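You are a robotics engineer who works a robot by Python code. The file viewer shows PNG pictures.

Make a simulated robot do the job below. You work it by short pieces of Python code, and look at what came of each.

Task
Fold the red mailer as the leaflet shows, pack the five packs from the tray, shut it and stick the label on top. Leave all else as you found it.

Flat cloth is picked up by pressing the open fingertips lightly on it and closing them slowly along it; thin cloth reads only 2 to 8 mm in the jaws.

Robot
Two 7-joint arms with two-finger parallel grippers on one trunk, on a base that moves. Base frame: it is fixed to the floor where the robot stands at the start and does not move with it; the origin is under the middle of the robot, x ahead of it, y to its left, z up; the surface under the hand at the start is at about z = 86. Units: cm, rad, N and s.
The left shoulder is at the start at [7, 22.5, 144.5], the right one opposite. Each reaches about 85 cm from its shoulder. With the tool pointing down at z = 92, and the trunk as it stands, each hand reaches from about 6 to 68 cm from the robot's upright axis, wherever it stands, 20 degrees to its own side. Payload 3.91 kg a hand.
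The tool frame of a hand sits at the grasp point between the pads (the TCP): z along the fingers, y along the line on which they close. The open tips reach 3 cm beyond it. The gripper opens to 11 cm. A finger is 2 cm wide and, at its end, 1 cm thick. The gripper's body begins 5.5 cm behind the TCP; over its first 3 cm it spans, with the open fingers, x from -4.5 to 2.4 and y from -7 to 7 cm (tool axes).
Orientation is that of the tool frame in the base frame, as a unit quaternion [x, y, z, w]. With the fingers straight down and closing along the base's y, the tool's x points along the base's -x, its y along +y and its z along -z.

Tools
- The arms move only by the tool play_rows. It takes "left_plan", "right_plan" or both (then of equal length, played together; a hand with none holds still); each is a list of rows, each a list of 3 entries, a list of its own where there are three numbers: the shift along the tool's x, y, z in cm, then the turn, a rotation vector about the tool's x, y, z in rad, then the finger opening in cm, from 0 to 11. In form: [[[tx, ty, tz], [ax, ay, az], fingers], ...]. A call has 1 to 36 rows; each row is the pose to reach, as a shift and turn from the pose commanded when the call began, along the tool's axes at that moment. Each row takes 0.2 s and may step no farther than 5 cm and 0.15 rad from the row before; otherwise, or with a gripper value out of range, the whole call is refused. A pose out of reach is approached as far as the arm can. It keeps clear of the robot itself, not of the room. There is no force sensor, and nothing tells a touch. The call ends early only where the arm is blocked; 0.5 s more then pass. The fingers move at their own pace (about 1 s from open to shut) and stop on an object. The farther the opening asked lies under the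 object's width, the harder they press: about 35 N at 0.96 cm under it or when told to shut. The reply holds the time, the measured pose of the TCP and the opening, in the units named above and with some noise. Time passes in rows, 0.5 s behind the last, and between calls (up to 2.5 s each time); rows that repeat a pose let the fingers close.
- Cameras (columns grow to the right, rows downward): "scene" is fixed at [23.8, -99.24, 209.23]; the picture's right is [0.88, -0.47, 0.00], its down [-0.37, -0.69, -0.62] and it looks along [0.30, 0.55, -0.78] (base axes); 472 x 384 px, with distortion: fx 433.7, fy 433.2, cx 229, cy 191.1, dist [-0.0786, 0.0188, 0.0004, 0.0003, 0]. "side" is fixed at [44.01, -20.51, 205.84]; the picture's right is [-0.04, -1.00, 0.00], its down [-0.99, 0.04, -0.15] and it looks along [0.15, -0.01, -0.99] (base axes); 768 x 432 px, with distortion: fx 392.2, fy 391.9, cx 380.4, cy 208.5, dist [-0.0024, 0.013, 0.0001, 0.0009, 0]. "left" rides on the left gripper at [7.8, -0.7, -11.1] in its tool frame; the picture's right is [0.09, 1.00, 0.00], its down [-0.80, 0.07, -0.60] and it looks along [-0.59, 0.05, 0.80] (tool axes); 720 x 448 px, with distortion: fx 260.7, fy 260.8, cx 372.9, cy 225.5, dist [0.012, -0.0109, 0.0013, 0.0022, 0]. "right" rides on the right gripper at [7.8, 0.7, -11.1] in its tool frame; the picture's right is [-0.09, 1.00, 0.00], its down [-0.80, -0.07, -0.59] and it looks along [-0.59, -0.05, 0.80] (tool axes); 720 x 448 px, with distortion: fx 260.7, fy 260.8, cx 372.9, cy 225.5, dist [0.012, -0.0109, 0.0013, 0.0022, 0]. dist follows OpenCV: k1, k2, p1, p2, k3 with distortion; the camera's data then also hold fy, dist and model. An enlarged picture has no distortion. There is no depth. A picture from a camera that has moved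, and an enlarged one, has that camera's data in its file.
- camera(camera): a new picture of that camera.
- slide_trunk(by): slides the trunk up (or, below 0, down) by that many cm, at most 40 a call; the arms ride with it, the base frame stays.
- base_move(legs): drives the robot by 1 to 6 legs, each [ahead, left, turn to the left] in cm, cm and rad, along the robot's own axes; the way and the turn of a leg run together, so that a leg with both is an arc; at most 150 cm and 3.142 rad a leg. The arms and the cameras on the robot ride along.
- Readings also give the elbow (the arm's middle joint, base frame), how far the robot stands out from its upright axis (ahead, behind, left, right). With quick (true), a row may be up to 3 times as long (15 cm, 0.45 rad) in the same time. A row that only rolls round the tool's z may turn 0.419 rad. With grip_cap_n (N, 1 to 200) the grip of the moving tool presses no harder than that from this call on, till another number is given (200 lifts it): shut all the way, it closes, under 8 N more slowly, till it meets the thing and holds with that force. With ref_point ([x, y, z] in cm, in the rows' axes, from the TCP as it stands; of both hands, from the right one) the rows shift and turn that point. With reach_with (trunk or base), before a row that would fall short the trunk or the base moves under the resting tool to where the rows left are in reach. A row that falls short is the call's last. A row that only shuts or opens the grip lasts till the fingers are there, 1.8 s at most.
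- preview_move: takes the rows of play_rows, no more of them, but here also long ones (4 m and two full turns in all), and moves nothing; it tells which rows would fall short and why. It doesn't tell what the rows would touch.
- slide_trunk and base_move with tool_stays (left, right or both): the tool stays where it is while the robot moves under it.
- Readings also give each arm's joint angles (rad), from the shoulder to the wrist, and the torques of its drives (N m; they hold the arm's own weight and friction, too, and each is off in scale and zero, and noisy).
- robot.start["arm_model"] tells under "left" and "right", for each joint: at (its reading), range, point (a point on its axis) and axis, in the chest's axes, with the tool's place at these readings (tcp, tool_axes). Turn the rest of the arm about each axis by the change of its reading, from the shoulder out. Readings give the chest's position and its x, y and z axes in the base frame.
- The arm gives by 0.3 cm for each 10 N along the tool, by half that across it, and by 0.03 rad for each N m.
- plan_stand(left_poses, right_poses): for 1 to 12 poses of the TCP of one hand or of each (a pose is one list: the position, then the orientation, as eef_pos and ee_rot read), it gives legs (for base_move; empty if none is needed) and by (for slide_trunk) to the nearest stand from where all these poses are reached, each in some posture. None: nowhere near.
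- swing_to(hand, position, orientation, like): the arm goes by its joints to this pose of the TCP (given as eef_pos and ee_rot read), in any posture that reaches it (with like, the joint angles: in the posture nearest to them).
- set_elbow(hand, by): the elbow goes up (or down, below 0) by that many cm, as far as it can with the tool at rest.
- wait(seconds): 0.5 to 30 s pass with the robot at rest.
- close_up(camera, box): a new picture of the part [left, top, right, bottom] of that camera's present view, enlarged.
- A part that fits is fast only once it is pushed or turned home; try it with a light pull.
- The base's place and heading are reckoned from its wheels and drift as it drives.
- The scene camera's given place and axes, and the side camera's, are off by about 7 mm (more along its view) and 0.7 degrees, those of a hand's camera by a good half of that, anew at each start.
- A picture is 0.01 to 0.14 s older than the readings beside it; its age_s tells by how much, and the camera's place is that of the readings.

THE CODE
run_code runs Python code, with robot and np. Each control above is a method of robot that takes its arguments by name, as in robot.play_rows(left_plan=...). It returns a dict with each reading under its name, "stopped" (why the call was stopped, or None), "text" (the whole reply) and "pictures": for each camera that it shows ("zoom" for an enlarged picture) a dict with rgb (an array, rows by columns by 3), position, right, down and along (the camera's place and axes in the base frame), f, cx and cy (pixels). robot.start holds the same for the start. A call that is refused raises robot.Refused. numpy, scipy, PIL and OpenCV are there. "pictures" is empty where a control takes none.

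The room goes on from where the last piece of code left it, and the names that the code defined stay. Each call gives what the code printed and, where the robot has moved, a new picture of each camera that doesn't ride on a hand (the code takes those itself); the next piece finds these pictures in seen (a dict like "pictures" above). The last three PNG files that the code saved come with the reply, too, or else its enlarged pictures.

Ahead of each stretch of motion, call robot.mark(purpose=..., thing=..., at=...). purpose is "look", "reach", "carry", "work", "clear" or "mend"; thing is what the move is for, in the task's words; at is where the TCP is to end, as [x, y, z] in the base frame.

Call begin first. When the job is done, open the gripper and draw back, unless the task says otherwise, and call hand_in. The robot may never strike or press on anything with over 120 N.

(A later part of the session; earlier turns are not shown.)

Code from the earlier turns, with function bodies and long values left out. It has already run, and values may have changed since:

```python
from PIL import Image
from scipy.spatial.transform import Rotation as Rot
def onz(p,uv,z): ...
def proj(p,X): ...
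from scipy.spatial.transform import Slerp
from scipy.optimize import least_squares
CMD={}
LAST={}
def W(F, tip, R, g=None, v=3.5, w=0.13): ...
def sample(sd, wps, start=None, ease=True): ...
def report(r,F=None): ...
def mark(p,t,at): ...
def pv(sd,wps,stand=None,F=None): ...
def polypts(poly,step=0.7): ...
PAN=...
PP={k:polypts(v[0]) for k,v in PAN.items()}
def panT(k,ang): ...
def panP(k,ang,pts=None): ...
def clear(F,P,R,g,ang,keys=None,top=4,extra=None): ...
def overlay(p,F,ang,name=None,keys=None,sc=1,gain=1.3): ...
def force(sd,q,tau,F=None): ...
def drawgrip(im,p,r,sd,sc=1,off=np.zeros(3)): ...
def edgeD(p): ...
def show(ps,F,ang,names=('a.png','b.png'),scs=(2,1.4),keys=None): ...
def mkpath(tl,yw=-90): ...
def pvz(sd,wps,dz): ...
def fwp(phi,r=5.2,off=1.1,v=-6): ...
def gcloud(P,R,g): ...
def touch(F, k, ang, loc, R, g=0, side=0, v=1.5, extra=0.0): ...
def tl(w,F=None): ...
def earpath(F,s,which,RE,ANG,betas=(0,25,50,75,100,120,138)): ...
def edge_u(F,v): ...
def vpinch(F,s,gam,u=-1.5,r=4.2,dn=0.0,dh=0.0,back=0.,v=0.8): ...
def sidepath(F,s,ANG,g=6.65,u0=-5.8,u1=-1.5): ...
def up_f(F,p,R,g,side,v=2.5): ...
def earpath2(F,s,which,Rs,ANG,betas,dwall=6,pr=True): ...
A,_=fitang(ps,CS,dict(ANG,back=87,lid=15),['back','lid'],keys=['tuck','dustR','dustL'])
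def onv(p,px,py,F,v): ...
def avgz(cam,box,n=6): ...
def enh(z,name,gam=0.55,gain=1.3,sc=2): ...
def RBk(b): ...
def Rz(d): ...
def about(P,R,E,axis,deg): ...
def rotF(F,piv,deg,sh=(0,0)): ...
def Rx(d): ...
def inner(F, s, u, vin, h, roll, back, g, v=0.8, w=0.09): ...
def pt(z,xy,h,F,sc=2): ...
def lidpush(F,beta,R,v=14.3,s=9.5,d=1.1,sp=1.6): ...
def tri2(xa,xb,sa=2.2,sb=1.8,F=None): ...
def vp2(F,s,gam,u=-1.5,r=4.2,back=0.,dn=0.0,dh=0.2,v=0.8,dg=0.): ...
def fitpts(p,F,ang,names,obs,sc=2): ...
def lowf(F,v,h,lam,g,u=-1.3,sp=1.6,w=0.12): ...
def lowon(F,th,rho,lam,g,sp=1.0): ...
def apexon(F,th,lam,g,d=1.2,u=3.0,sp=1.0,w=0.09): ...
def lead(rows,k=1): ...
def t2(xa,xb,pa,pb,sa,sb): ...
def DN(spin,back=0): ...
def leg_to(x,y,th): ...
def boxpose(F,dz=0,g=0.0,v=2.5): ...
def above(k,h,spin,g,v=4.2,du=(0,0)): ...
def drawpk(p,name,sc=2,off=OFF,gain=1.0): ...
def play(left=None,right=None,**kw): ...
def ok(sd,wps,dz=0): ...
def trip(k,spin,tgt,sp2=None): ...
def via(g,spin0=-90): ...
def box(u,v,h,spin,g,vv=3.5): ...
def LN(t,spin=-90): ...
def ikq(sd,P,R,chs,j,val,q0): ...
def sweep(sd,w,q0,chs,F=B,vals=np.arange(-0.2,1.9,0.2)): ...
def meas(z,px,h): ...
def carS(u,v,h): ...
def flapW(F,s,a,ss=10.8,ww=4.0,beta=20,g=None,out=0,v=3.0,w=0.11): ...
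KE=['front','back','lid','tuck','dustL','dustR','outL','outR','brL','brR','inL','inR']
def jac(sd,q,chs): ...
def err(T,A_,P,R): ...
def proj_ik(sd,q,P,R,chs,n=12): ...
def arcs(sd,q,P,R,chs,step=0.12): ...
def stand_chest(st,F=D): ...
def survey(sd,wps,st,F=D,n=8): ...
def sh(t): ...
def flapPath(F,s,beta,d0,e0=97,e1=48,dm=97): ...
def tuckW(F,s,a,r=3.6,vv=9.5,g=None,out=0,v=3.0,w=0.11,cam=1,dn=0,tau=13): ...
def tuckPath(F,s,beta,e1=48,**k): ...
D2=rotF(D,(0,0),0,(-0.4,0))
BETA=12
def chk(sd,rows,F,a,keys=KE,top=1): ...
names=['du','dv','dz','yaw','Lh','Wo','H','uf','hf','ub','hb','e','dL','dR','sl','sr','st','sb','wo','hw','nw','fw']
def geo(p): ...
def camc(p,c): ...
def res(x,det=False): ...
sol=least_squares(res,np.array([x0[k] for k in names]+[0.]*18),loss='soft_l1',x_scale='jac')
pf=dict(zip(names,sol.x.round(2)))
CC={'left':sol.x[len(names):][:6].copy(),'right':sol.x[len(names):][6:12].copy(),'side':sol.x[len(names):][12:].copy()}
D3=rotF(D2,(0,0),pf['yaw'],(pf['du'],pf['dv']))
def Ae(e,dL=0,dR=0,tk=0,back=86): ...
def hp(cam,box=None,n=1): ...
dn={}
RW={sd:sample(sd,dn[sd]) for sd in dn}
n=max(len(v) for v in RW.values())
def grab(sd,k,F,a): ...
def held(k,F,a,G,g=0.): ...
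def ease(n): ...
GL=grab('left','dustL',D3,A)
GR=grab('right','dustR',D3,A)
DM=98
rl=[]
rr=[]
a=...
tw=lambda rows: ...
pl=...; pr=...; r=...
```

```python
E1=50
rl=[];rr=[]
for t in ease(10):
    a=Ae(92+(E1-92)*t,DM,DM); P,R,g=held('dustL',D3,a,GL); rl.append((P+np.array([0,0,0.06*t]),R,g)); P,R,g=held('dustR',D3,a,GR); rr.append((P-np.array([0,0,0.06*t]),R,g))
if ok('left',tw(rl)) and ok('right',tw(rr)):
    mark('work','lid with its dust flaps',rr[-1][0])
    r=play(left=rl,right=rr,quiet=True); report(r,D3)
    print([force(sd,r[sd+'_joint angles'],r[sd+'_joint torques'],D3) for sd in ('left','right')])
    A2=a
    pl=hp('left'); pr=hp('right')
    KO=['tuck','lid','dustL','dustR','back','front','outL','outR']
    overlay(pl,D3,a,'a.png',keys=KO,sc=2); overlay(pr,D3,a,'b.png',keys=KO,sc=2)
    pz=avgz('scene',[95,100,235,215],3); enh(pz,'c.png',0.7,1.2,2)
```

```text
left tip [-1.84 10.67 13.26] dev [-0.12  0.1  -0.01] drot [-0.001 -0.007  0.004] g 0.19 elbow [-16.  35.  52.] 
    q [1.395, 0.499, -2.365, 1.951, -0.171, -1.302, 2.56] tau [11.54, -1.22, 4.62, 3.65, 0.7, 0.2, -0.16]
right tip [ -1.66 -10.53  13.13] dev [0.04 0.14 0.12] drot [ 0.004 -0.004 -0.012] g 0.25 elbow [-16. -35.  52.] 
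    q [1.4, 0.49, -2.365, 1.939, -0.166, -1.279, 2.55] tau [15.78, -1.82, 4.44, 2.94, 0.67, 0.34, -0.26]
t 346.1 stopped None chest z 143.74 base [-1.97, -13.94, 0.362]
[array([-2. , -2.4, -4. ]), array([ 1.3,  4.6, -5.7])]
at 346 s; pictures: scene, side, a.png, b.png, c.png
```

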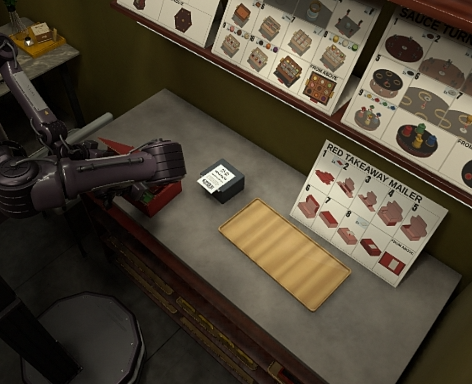

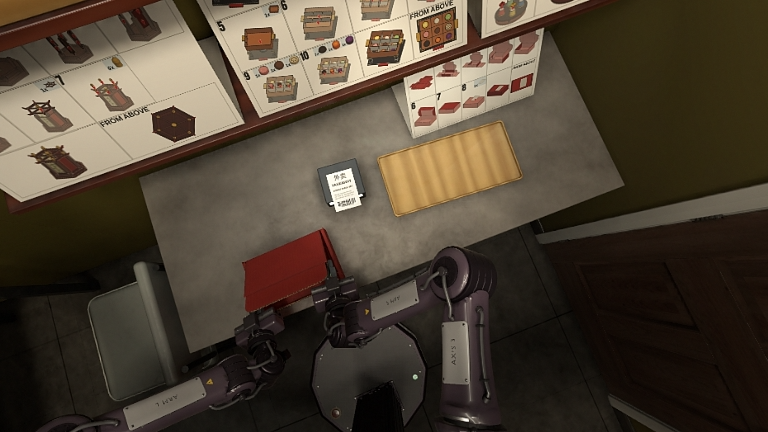

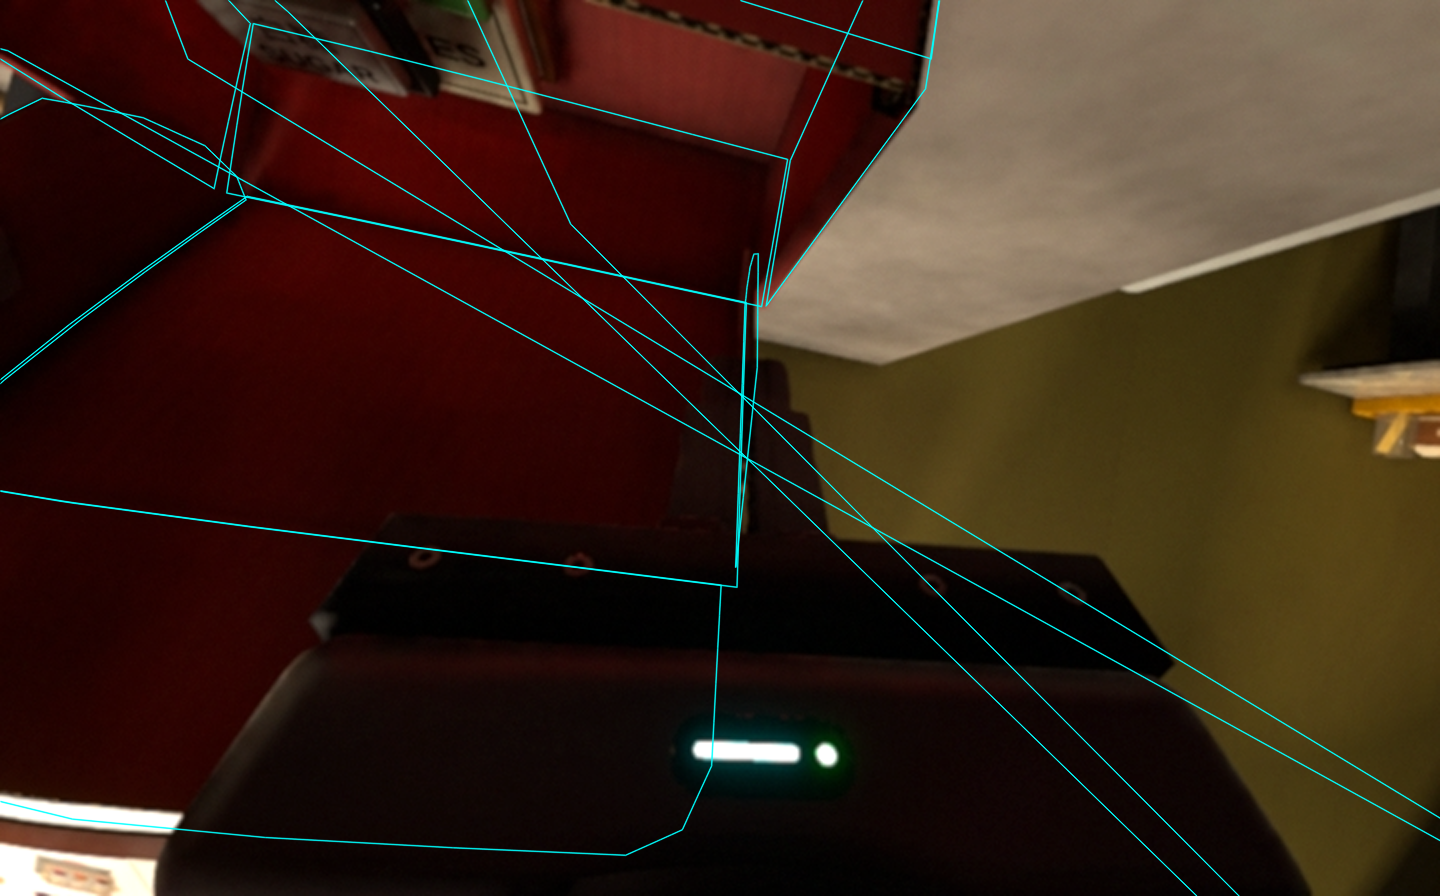

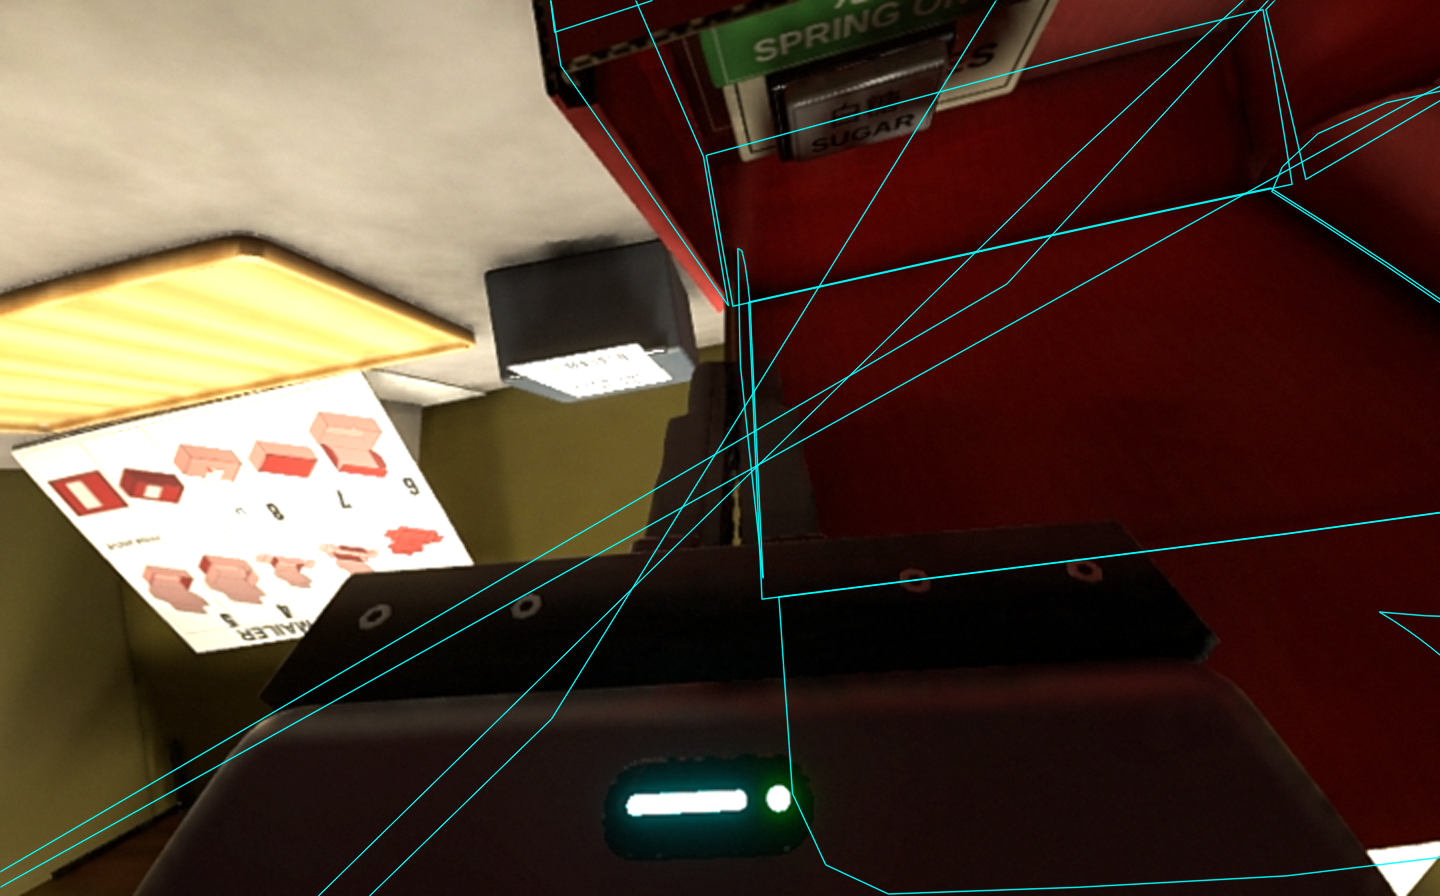

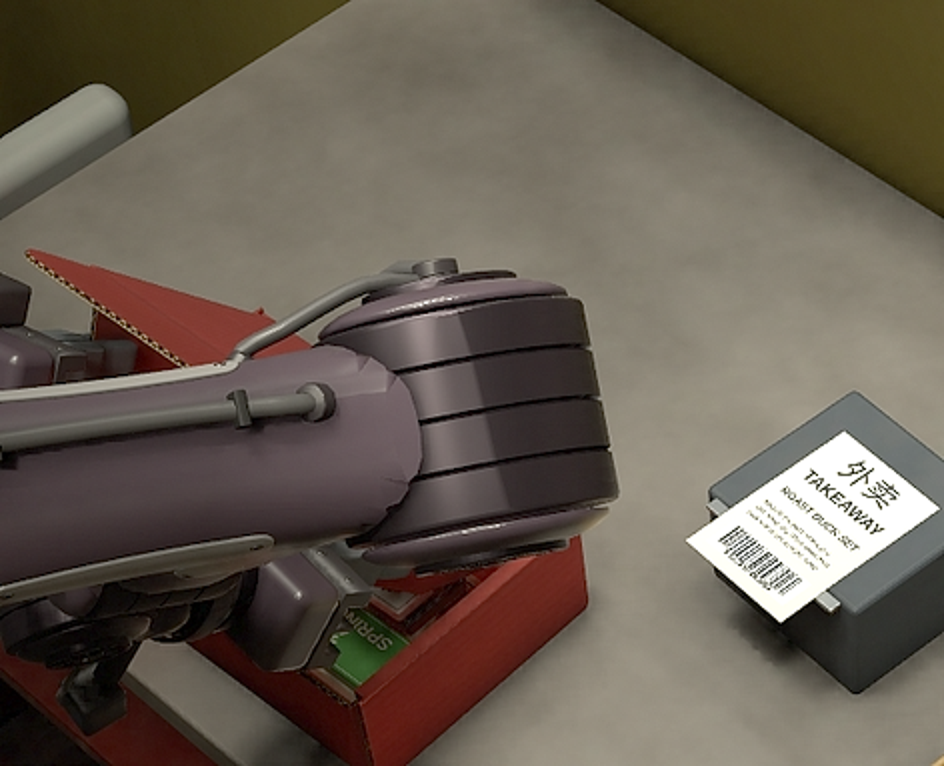

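```python
zl=hp('left',[250,0,520,200],6); zr=hp('right',[220,0,490,200],6)
enh(zl,'a.png',0.45,1.25,2); enh(zr,'b.png',0.45,1.2,2)
ps=hp('side',[215,205,375,335],4); enh(ps,'c.png',0.7,1.2,1.8); print(ps['rgb'].shape)
```

```text
(435, 768, 3)
at 346 s; pictures: a.png, b.png, c.png
```

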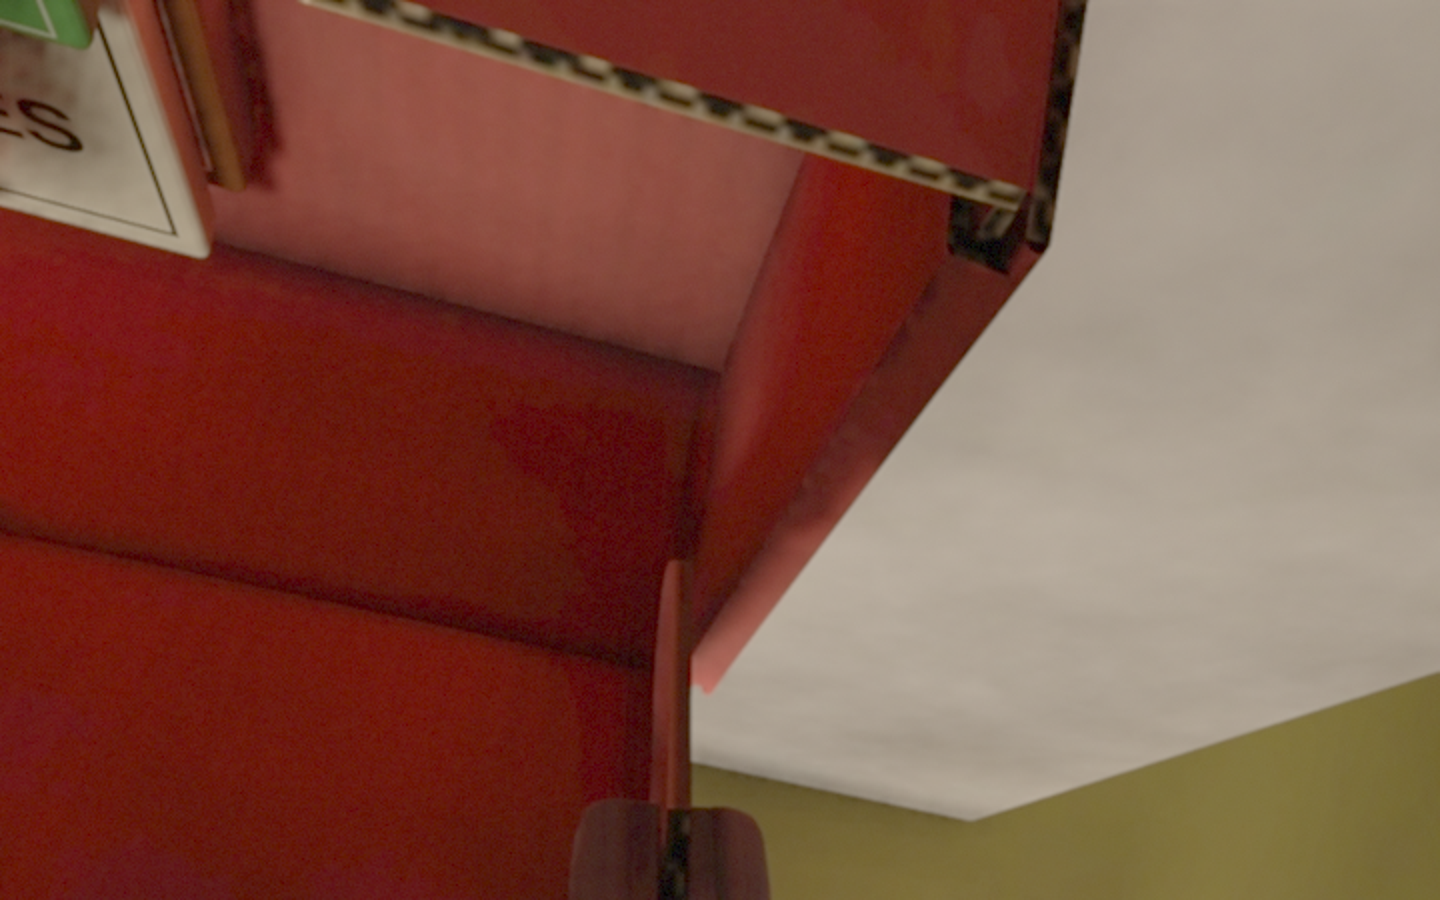

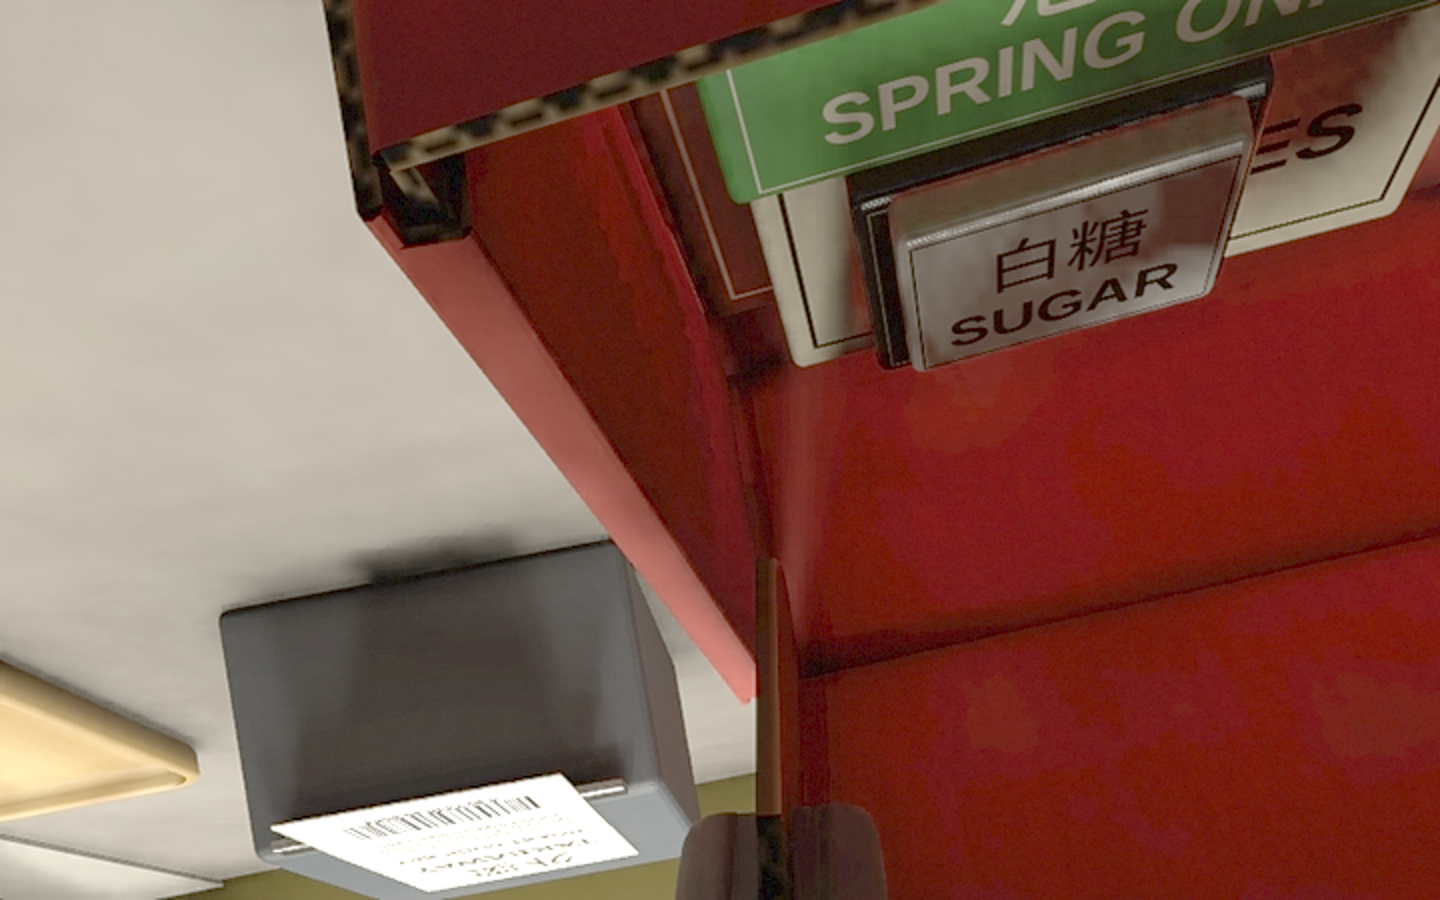

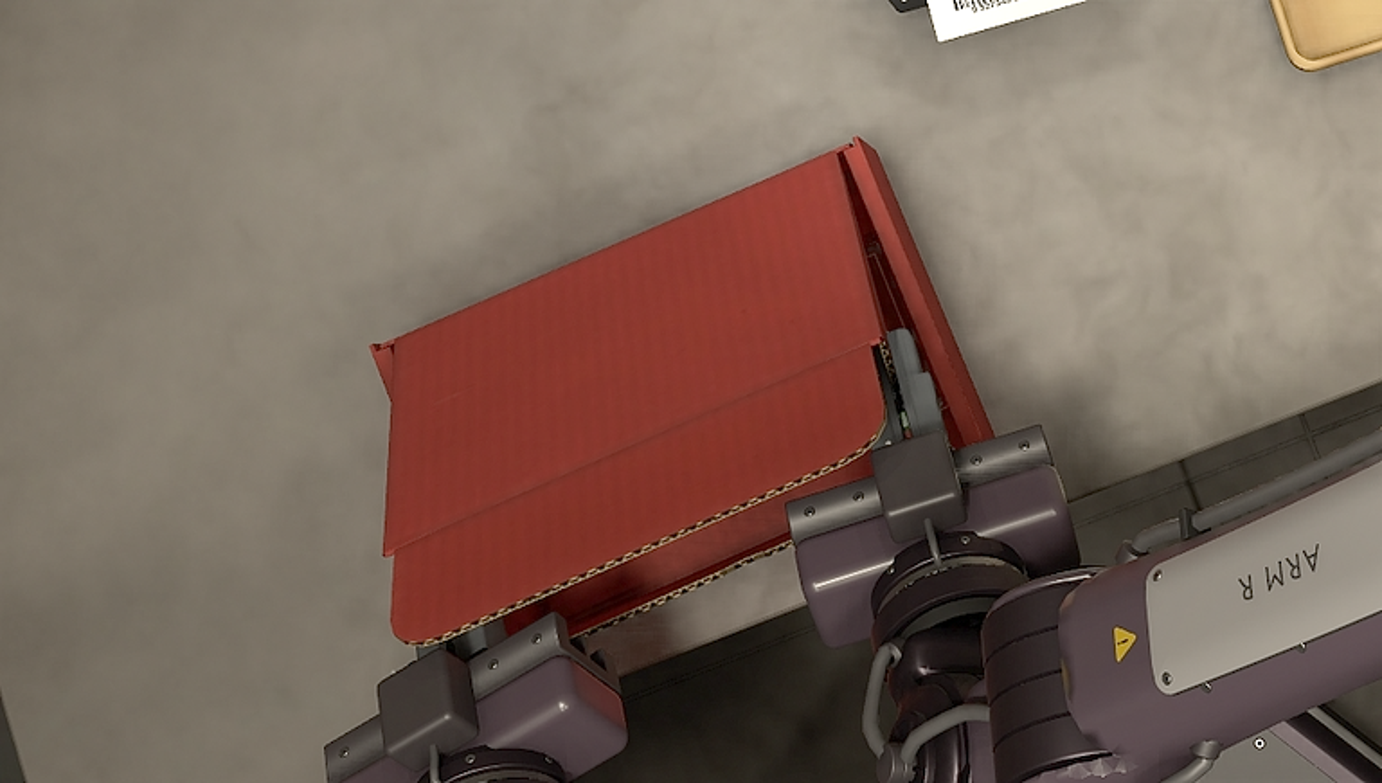

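```python
r=LAST['r']
def fitbox(views,F0,prior,free,base=None,extra=None,verbose=True):
    base=dict(base or pf); base.update(du=0,dv=0,dz=0,yaw=0); base.update(prior); nm=list(free)
    def rs(x,det=False):
        p=dict(base); p.update(zip(nm,x)); c=x[len(nm):].reshape(-1,6); F=rotF(F0,(0,0),p['yaw'],(p['du'],p['dv'])); F.o[2]+=p['dz']; G=geo(p); o=[]
        e_=np.radians(p['e']); t_=np.radians(p['e']-p.get('tk',0)); Hh=np.array([p['ub'],0,p['hb']]); cr=Hh+p['sl']*np.array([-np.cos(e_),0,np.sin(e_)]); rv=np.array([-np.cos(t_),0,np.sin(t_)])
        for s,g in (('L',1),('R',-1)):
            G['h'+s]=Hh+np.array([0,g*11.3,0]); G['tk'+s]=cr+6.6*rv+np.array([0,g*8.9,0]); G['ts'+s]=cr+4.8*rv+np.array([0,g*10.7,0]); G['tr'+s]=cr+0.1*rv+np.array([0,g*10.7,0])
        for (z,ob,sc,sig),ci in zip(views,c):
            q=camc(z,ci); X=np.array([F.w(G[k]) if isinstance(k,str) else np.array(k) for k in ob]); e=(proj(q,X)+0.5)*sc-0.5-np.array(list(ob.values())); o+=list(e.ravel()/sig)
            if det: print({(k if isinstance(k,str) else 'pt'):v.round(0).tolist() for k,v in zip(ob,e)})
            o+=list(ci/np.array([.12]*3+[.004]*3))
        o+=[(p[k]-base[k])/free[k] for k in nm]
        return np.array(o)
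    s=least_squares(rs,np.array([base[k] for k in nm]+[0.]*(6*len(views))),loss='soft_l1',x_scale='jac')
    p=dict(base); p.update(zip(nm,s.x)); sd_=np.sqrt(np.diag(np.linalg.inv(s.jac.T@s.jac)))
    if verbose: rs(s.x,True); print({k:(round(float(p[k]),2),round(float(e),2)) for k,e in zip(nm,sd_)})
    F=rotF(F0,(0,0),p['yaw'],(p['du'],p['dv'])); F.o[2]+=p['dz']; return p,F
def fpt(sd,x,y,z=3):
    r=LAST['r']; return tuple(np.array(r[sd+'_eef_pos'])+Rot.from_quat(r[sd+'_ee_rot']).as_matrix()@np.array([x,y,z]))
p4,D4=fitbox([(zl,{'tLf':(1047,247),'tLr':(710,692),'fwL':(1022,197),'dLb':(682,560),fpt('left',0.95,0):(679,806)},2,4),
 (zr,{'tRf':(362,215),'tRr':(748,702),'fwR':(385,160),'dRb':(768,558),fpt('right',0.95,0):(769,812)},2,4),
 (ps,{'tLr':(371,346),'tRr':(858,137),'hL':(394,341),'hR':(839,152),'lidL':(384,555),'lidR':(880,340)},1.8,2.5)],
 D3,dict(e=50,dL=97,dR=97),dict(du=1,dv=1,yaw=2,dz=.1,uf=.5,ub=.5,e=3,dL=5,dR=5))
```

```text
{'tLf': [-0.0, -0.0], 'tLr': [1.0, 0.0], 'fwL': [-1.0, -1.0], 'dLb': [0.0, -0.0], 'pt': [1.0, 3.0]}
{'tRf': [-0.0, 0.0], 'tRr': [-4.0, -1.0], 'fwR': [2.0, -1.0], 'dRb': [-0.0, 1.0], 'pt': [1.0, 0.0]}
{'tLr': [1.0, -0.0], 'tRr': [-0.0, 0.0], 'hL': [1.0, 0.0], 'hR': [-1.0, -1.0], 'lidL': [1.0, 0.0], 'lidR': [-1.0, 1.0]}
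{'du': (0.79, 0.1), 'dv': (0.06, 0.05), 'yaw': (-0.03, 0.21), 'dz': (0.13, 0.07), 'uf': (-8.25, 0.04), 'ub': (7.68, 0.12), 'e': (49.5, 0.4), 'dL': (98.72, 0.64), 'dR': (98.87, 0.64)}
at 346 s; pictures: none, as the robot has not moved
```

```python
D4.o[2]=D3.o[2]+0.05
BK=91.3; E1=49.6
def Ae(e,dL=88,dR=88,tk=0,back=None):
    back=BK if back is None else back
    a=dict(A); a.update(back=back,lid=180-back-e,dustL=dL,dustR=dR,tuck=tk); return a
def tuckW(F,s,a,r=4.5,vv=9.8,g=None,out=0,v=3.0,w=0.12,cam=1,dn=0,tau=12):
    sg=1 if s=='L' else -1; Rk,tk=panT('tuck',a); t=np.radians(tau)
    z=np.array([np.sin(t),-sg*np.cos(t),0.]); x=cam*np.array([np.cos(t),sg*np.sin(t),0]); y=np.cross(z,x)
    X=np.array([30.63+r,sg*vv,0.1+dn])-z*out
    return W(F,Rk@X+tk,Rk@np.array([x,y,z]).T,g,v=v,w=w)
a=Ae(E1,87,98)
overlay(ps,D4,a,'a.png',keys=KO,sc=1.8)
P,R,g=CMD['left']
w0=dict(P=P-4.2*R[:,2]+D4.R@np.array([0,0.7,0]),R=R,g=2.8,v=2.0,w=0.13)
w2=tuckW(D4,'L',a,g=3,out=3.2)
sl=Slerp([0,1],Rot.from_matrix([R,w2['R']]))
for f,tipm in ((0.3,(-6,15.5,17.5)),(0.45,(-6,15.5,18)),(0.2,(-5,15.5,17.5))):
    w1=W(D4,tipm,D4.R.T@sl(f).as_matrix(),3,v=3,w=0.13)
    path=[w0,w1,w2]; rows=sample('left',path,start=(P,R,2.8))
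    rest=[tuckW(D4,'L',a,g=3)]+[tuckW(D4,'L',Ae(e,87,87,t),g=0) for e,t in ((47,45),(40,80),(33,102),(22,102))]
    print(f,len(rows),chk('left',rows[2:],D4,a),sh(pv('left',path+rest)))
for e,t in ((E1,0),(30,102),(25,102),(22,102),(21,102)):
    a_=Ae(e,87,87,t); w=tuckW(D4,'L',a_,g=0.22)
    print(e,t,tl(w,D4),'tip',panP('tuck',a_,[[37.23,0,0.1]])[0].round(2),clear(D4,w['P'],w['R'],0.22,a_,keys=[k for k in KE if k!='tuck'],top=3),'low',round((gcloud(w['P'],w['R'],0.25)[:,2].min()-86.1),1))
```

```text
0.3 22 (((1.8, 'tuck', 'tip-'), 13), 'low', np.float64(11.6)) OK
0.45 22 (((2.0, 'dustL', 'tip-'), 1), 'low', np.float64(11.6)) OK
0.2 22 (((1.5, 'tuck', 'tip-'), 12), 'low', np.float64(11.6)) OK
49.6 0 [-5.2  9.8 22.6] tip [-6.59  0.   24.22] [(3.1, 'lid', 'fin+'), (3.1, 'lid', 'fin-'), (3.1, 'lid', 'tip+')] low 12.1
30 102 [-7.1  9.8 10.9] tip [-7.72  0.    8.89] [(0.0, 'dustL', 'tip+'), (0.2, 'dustL', 'fin+'), (1.2, 'dustL', 'fin-')] low 3.0
25 102 [-7.3  9.8  9.6] tip [-7.79  0.    7.54] [(0.0, 'dustL', 'tip+'), (0.2, 'dustL', 'fin+'), (1.2, 'brL', 'fin+')] low 1.8
22 102 [-7.4  9.8  8.8] tip [-7.77  0.    6.73] [(0.0, 'dustL', 'tip+'), (0.2, 'dustL', 'fin+'), (0.5, 'brL', 'fin+')] low 1.1
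21 102 [-7.4  9.8  8.5] tip [-7.75  0.    6.46] [(0.0, 'dustL', 'tip+'), (0.2, 'brL', 'tip+'), (0.2, 'dustL', 'fin+')] low 0.9
at 346 s; pictures: scene, side, a.png
```

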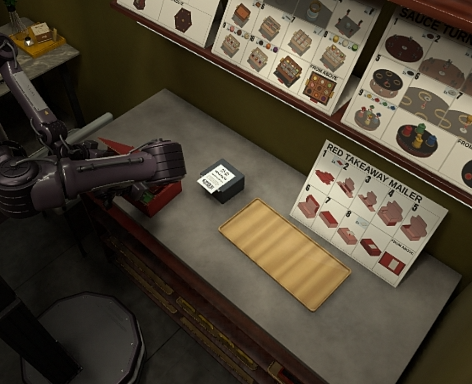

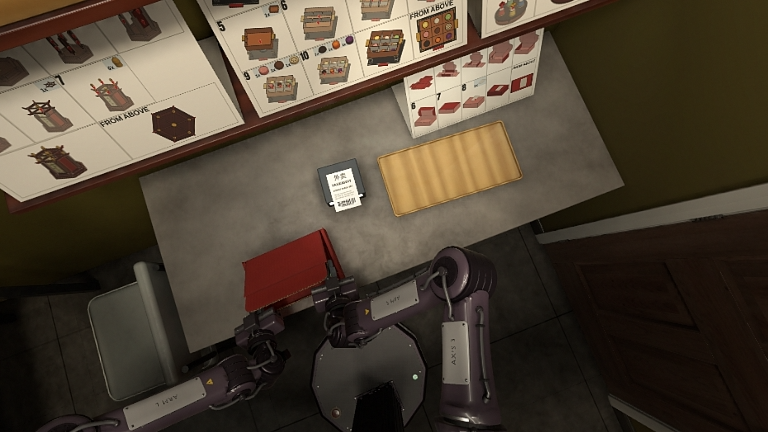

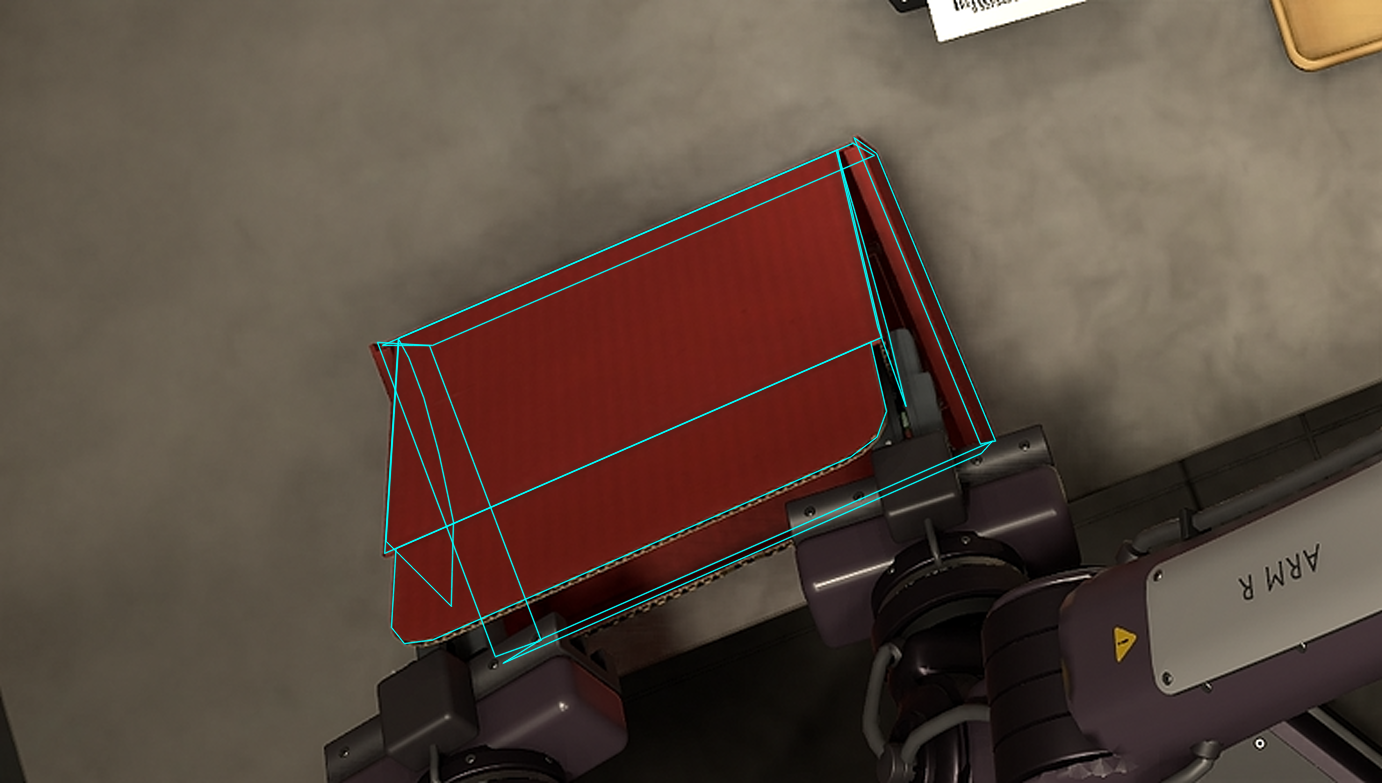

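```python
pq=hp('side',[235,255,345,325],6); enh(pq,'a.png',0.7,1.2,2); print(pq['rgb'].shape)
for xy in ((590,630),(780,549),(371,346),(858,137)):
    print(D4.l(onz(ps,((xy[0]+.5)/1.8-.5,(xy[1]+.5)/1.8-.5),D4.o[2]+7.3)).round(2))
```

```text
(435, 768, 3)
[-8.5   7.74  7.3 ]
[-8.6  -1.71  7.3 ]
[ 7.81 12.54  7.3 ]
[  7.81 -12.32   7.3 ]
at 346 s; pictures: a.png
```

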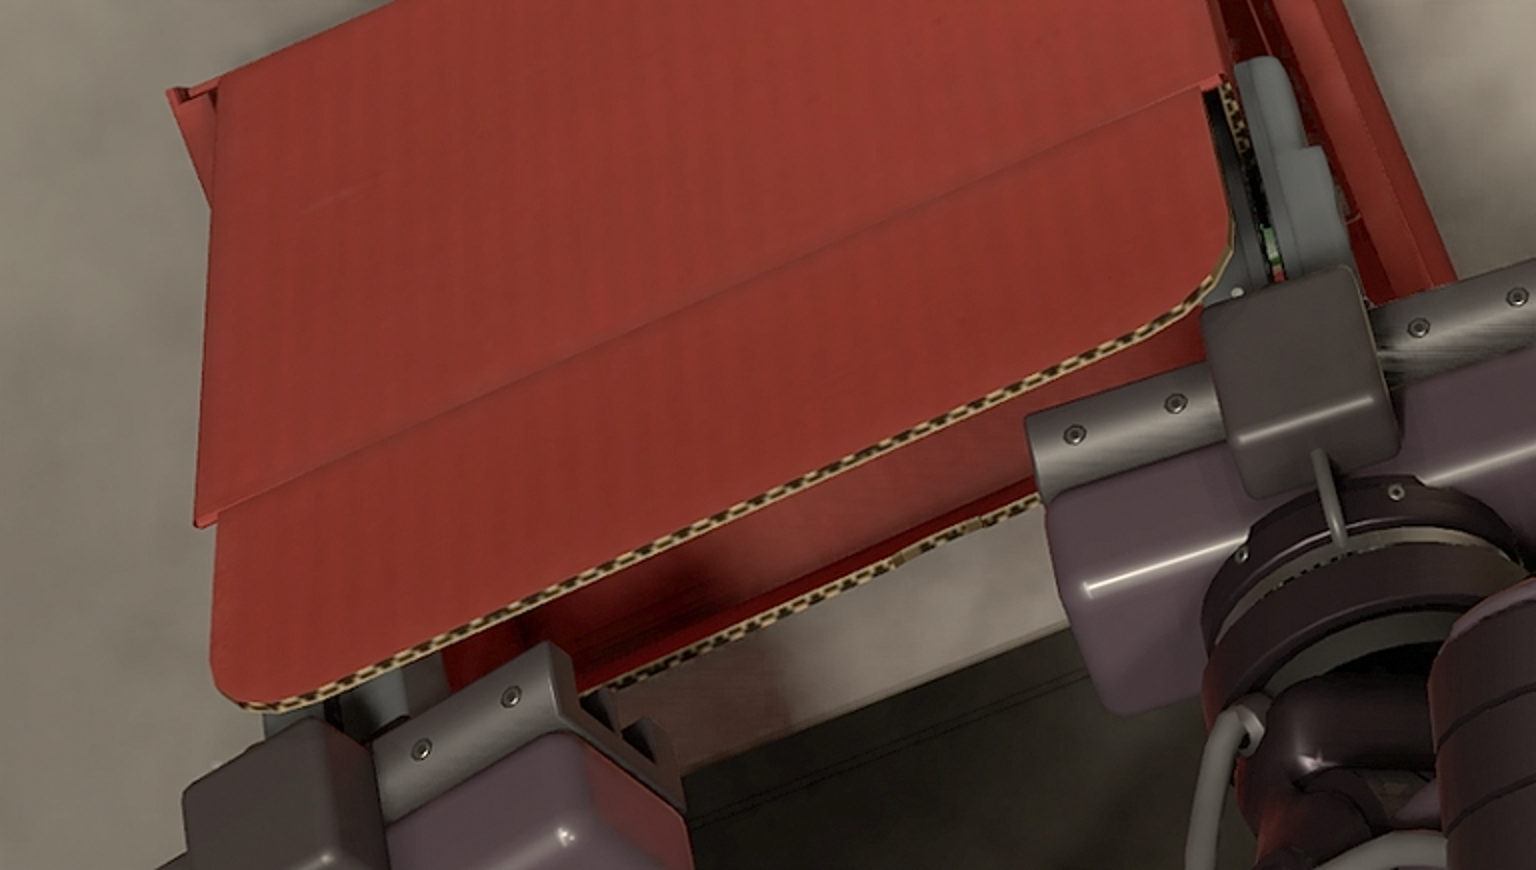

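```python
A['front']=85.5; a=Ae(E1,87,98)
w1=W(D4,(-6,15.8,18),D4.R.T@sl(0.42).as_matrix(),3,v=3,w=0.13)
path=[w0,w1,w2]
if ok('left',path):
    mark('reach','tuck flap of the lid',tuckW(D4,'L',a))
    rows=[(P,R,2.8)]+sample('left',path,start=(P,R,2.8))
    r=play(left=rows,quiet=True); report(r,D4)
    zl=hp('left',[230,60,500,270],5); overlay(zl,D4,a,'a.png',keys=KO,sc=2); enh(zl,'b.png',0.55,1.2,2)
    ps=hp('side',[195,205,375,340],4); im=overlay(ps,D4,a,keys=KO,sc=1.8); drawgrip(im,ps,r,'left',1.8); Image.fromarray(im).save('c.png')
```

```text
left tip [-4.71 12.78 22.13] dev [ 0.09 -0.15  0.02] drot [ 0.001 -0.003  0.001] g 3.01 elbow [-27.  43.  43.] 
    q [0.785, 0.831, -1.468, 1.131, -0.283, 1.464, 3.019] tau [12.74, 4.59, 4.17, 2.19, 0.47, 1.18, 0.0]
right tip [ -2.49 -10.59  13.01] dev [-0.01  0.13  0.05] drot [-0.003 -0.005 -0.004] g 0.25 elbow [-17. -36.  52.] 
    q [1.396, 0.489, -2.367, 1.937, -0.155, -1.279, 2.532] tau [16.45, -0.8, 3.97, 2.48, 0.49, -0.07, -0.1]
t 352.2 stopped None chest z 143.91 base [-1.97, -13.94, 0.362]
at 352 s; pictures: scene, side, a.png, b.png, c.png
```

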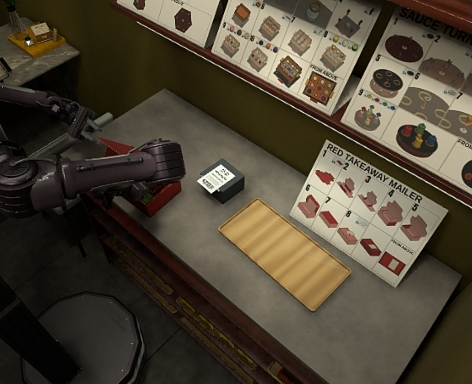

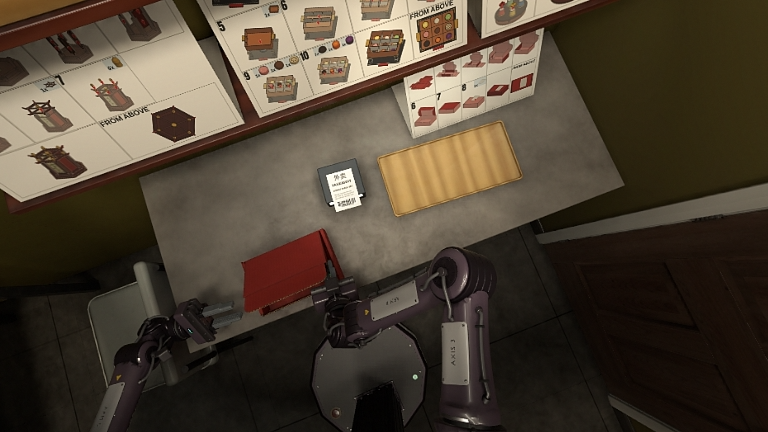

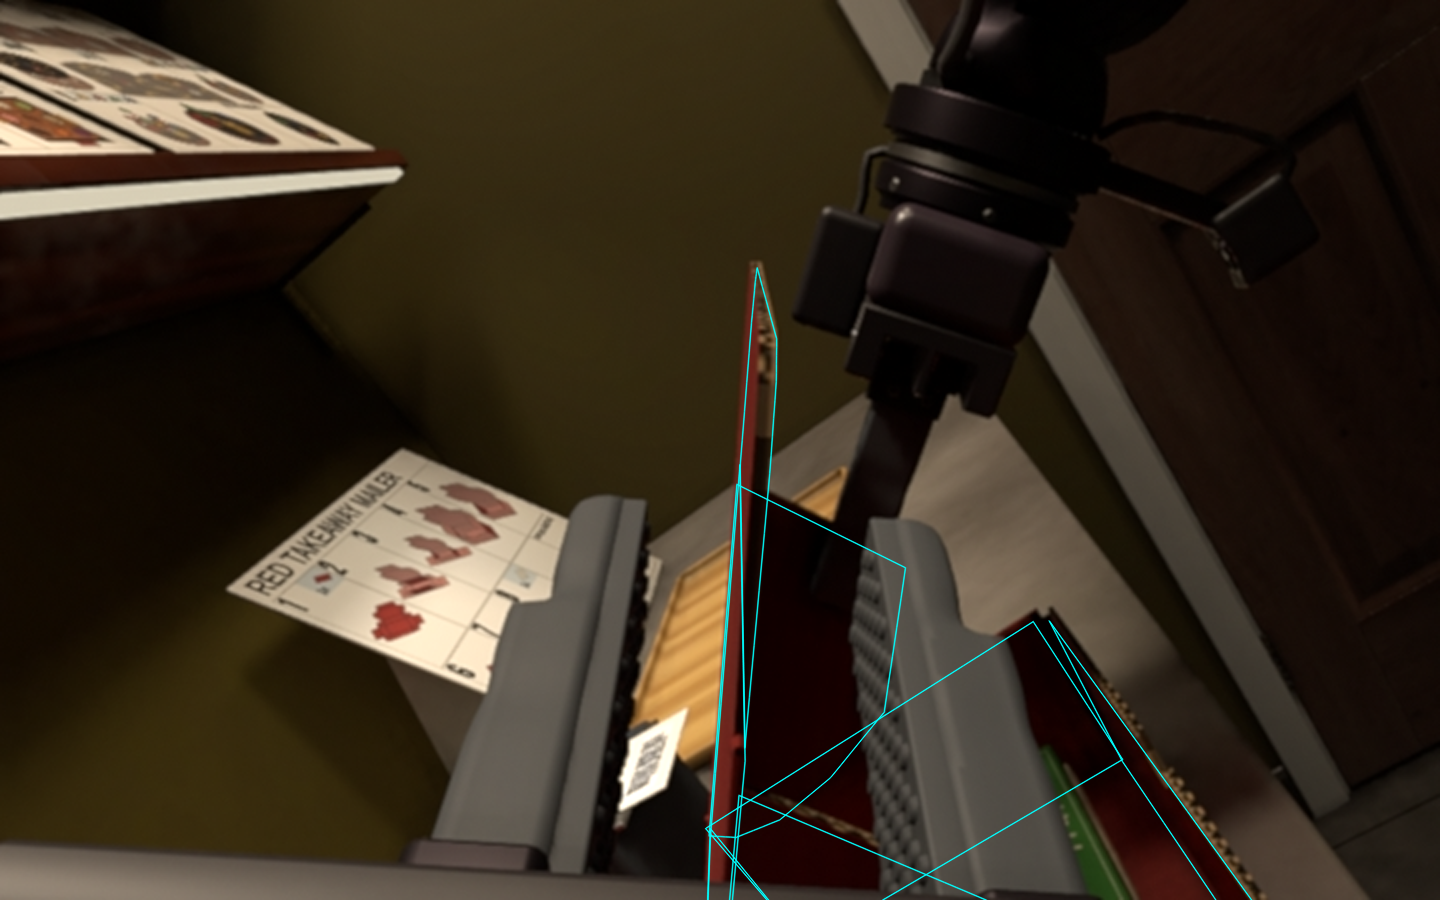

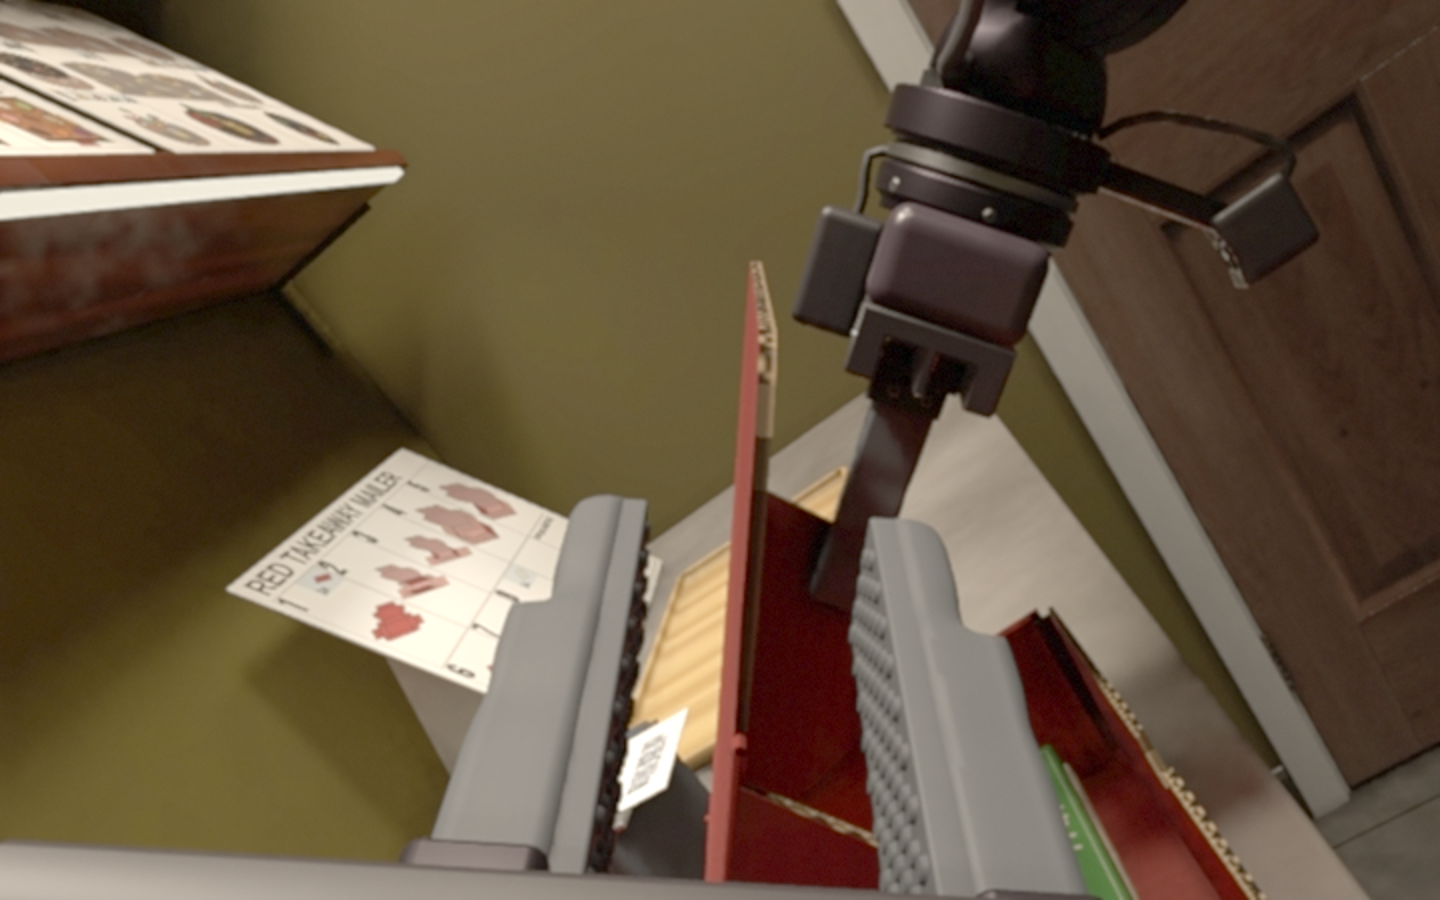

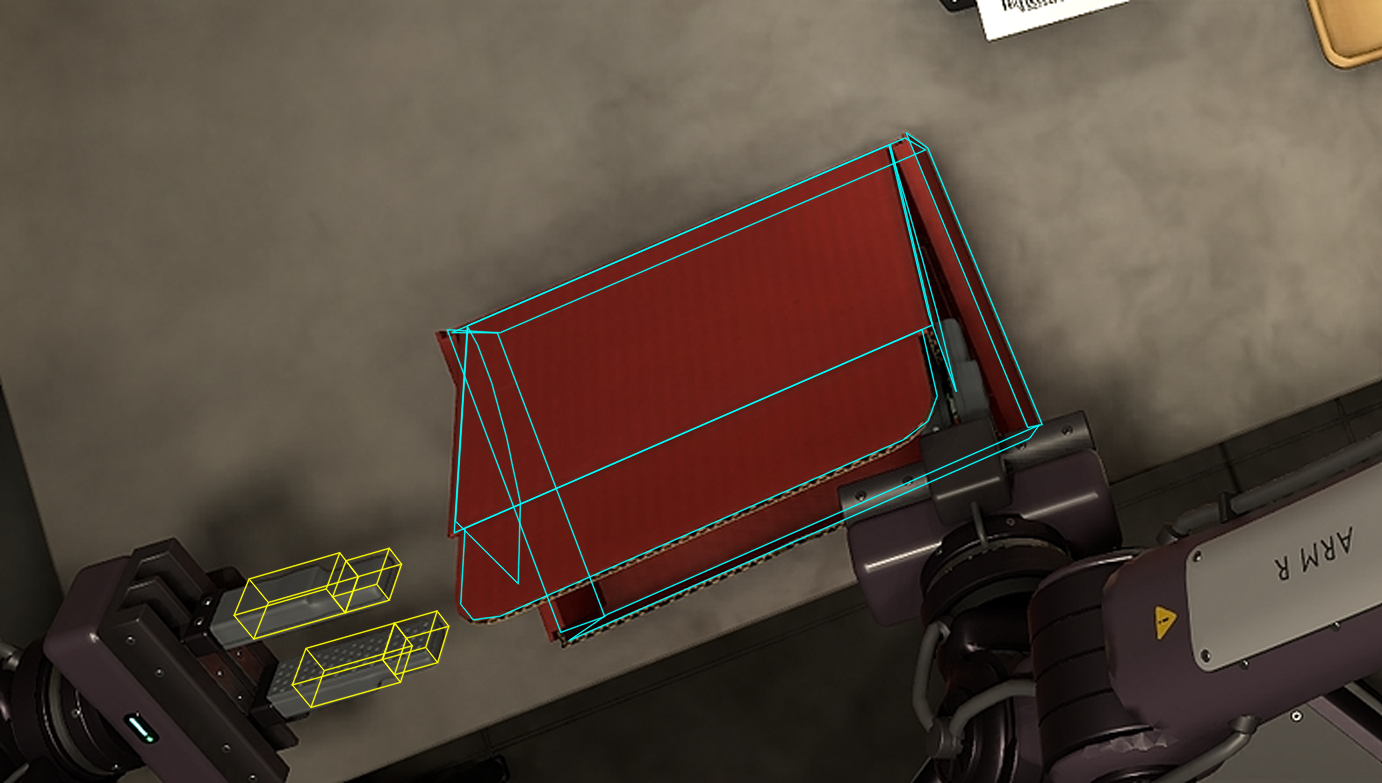

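```python
enh(ps,'c.png',0.7,1.2,1.8)
pq=hp('side',[205,280,285,335],5); enh(pq,'a.png',0.7,1.2,2)
z2=hp('left',[330,140,450,290],5); enh(z2,'b.png',0.55,1.2,2)
```

```text
at 352 s; pictures: c.png, a.png, b.png
```

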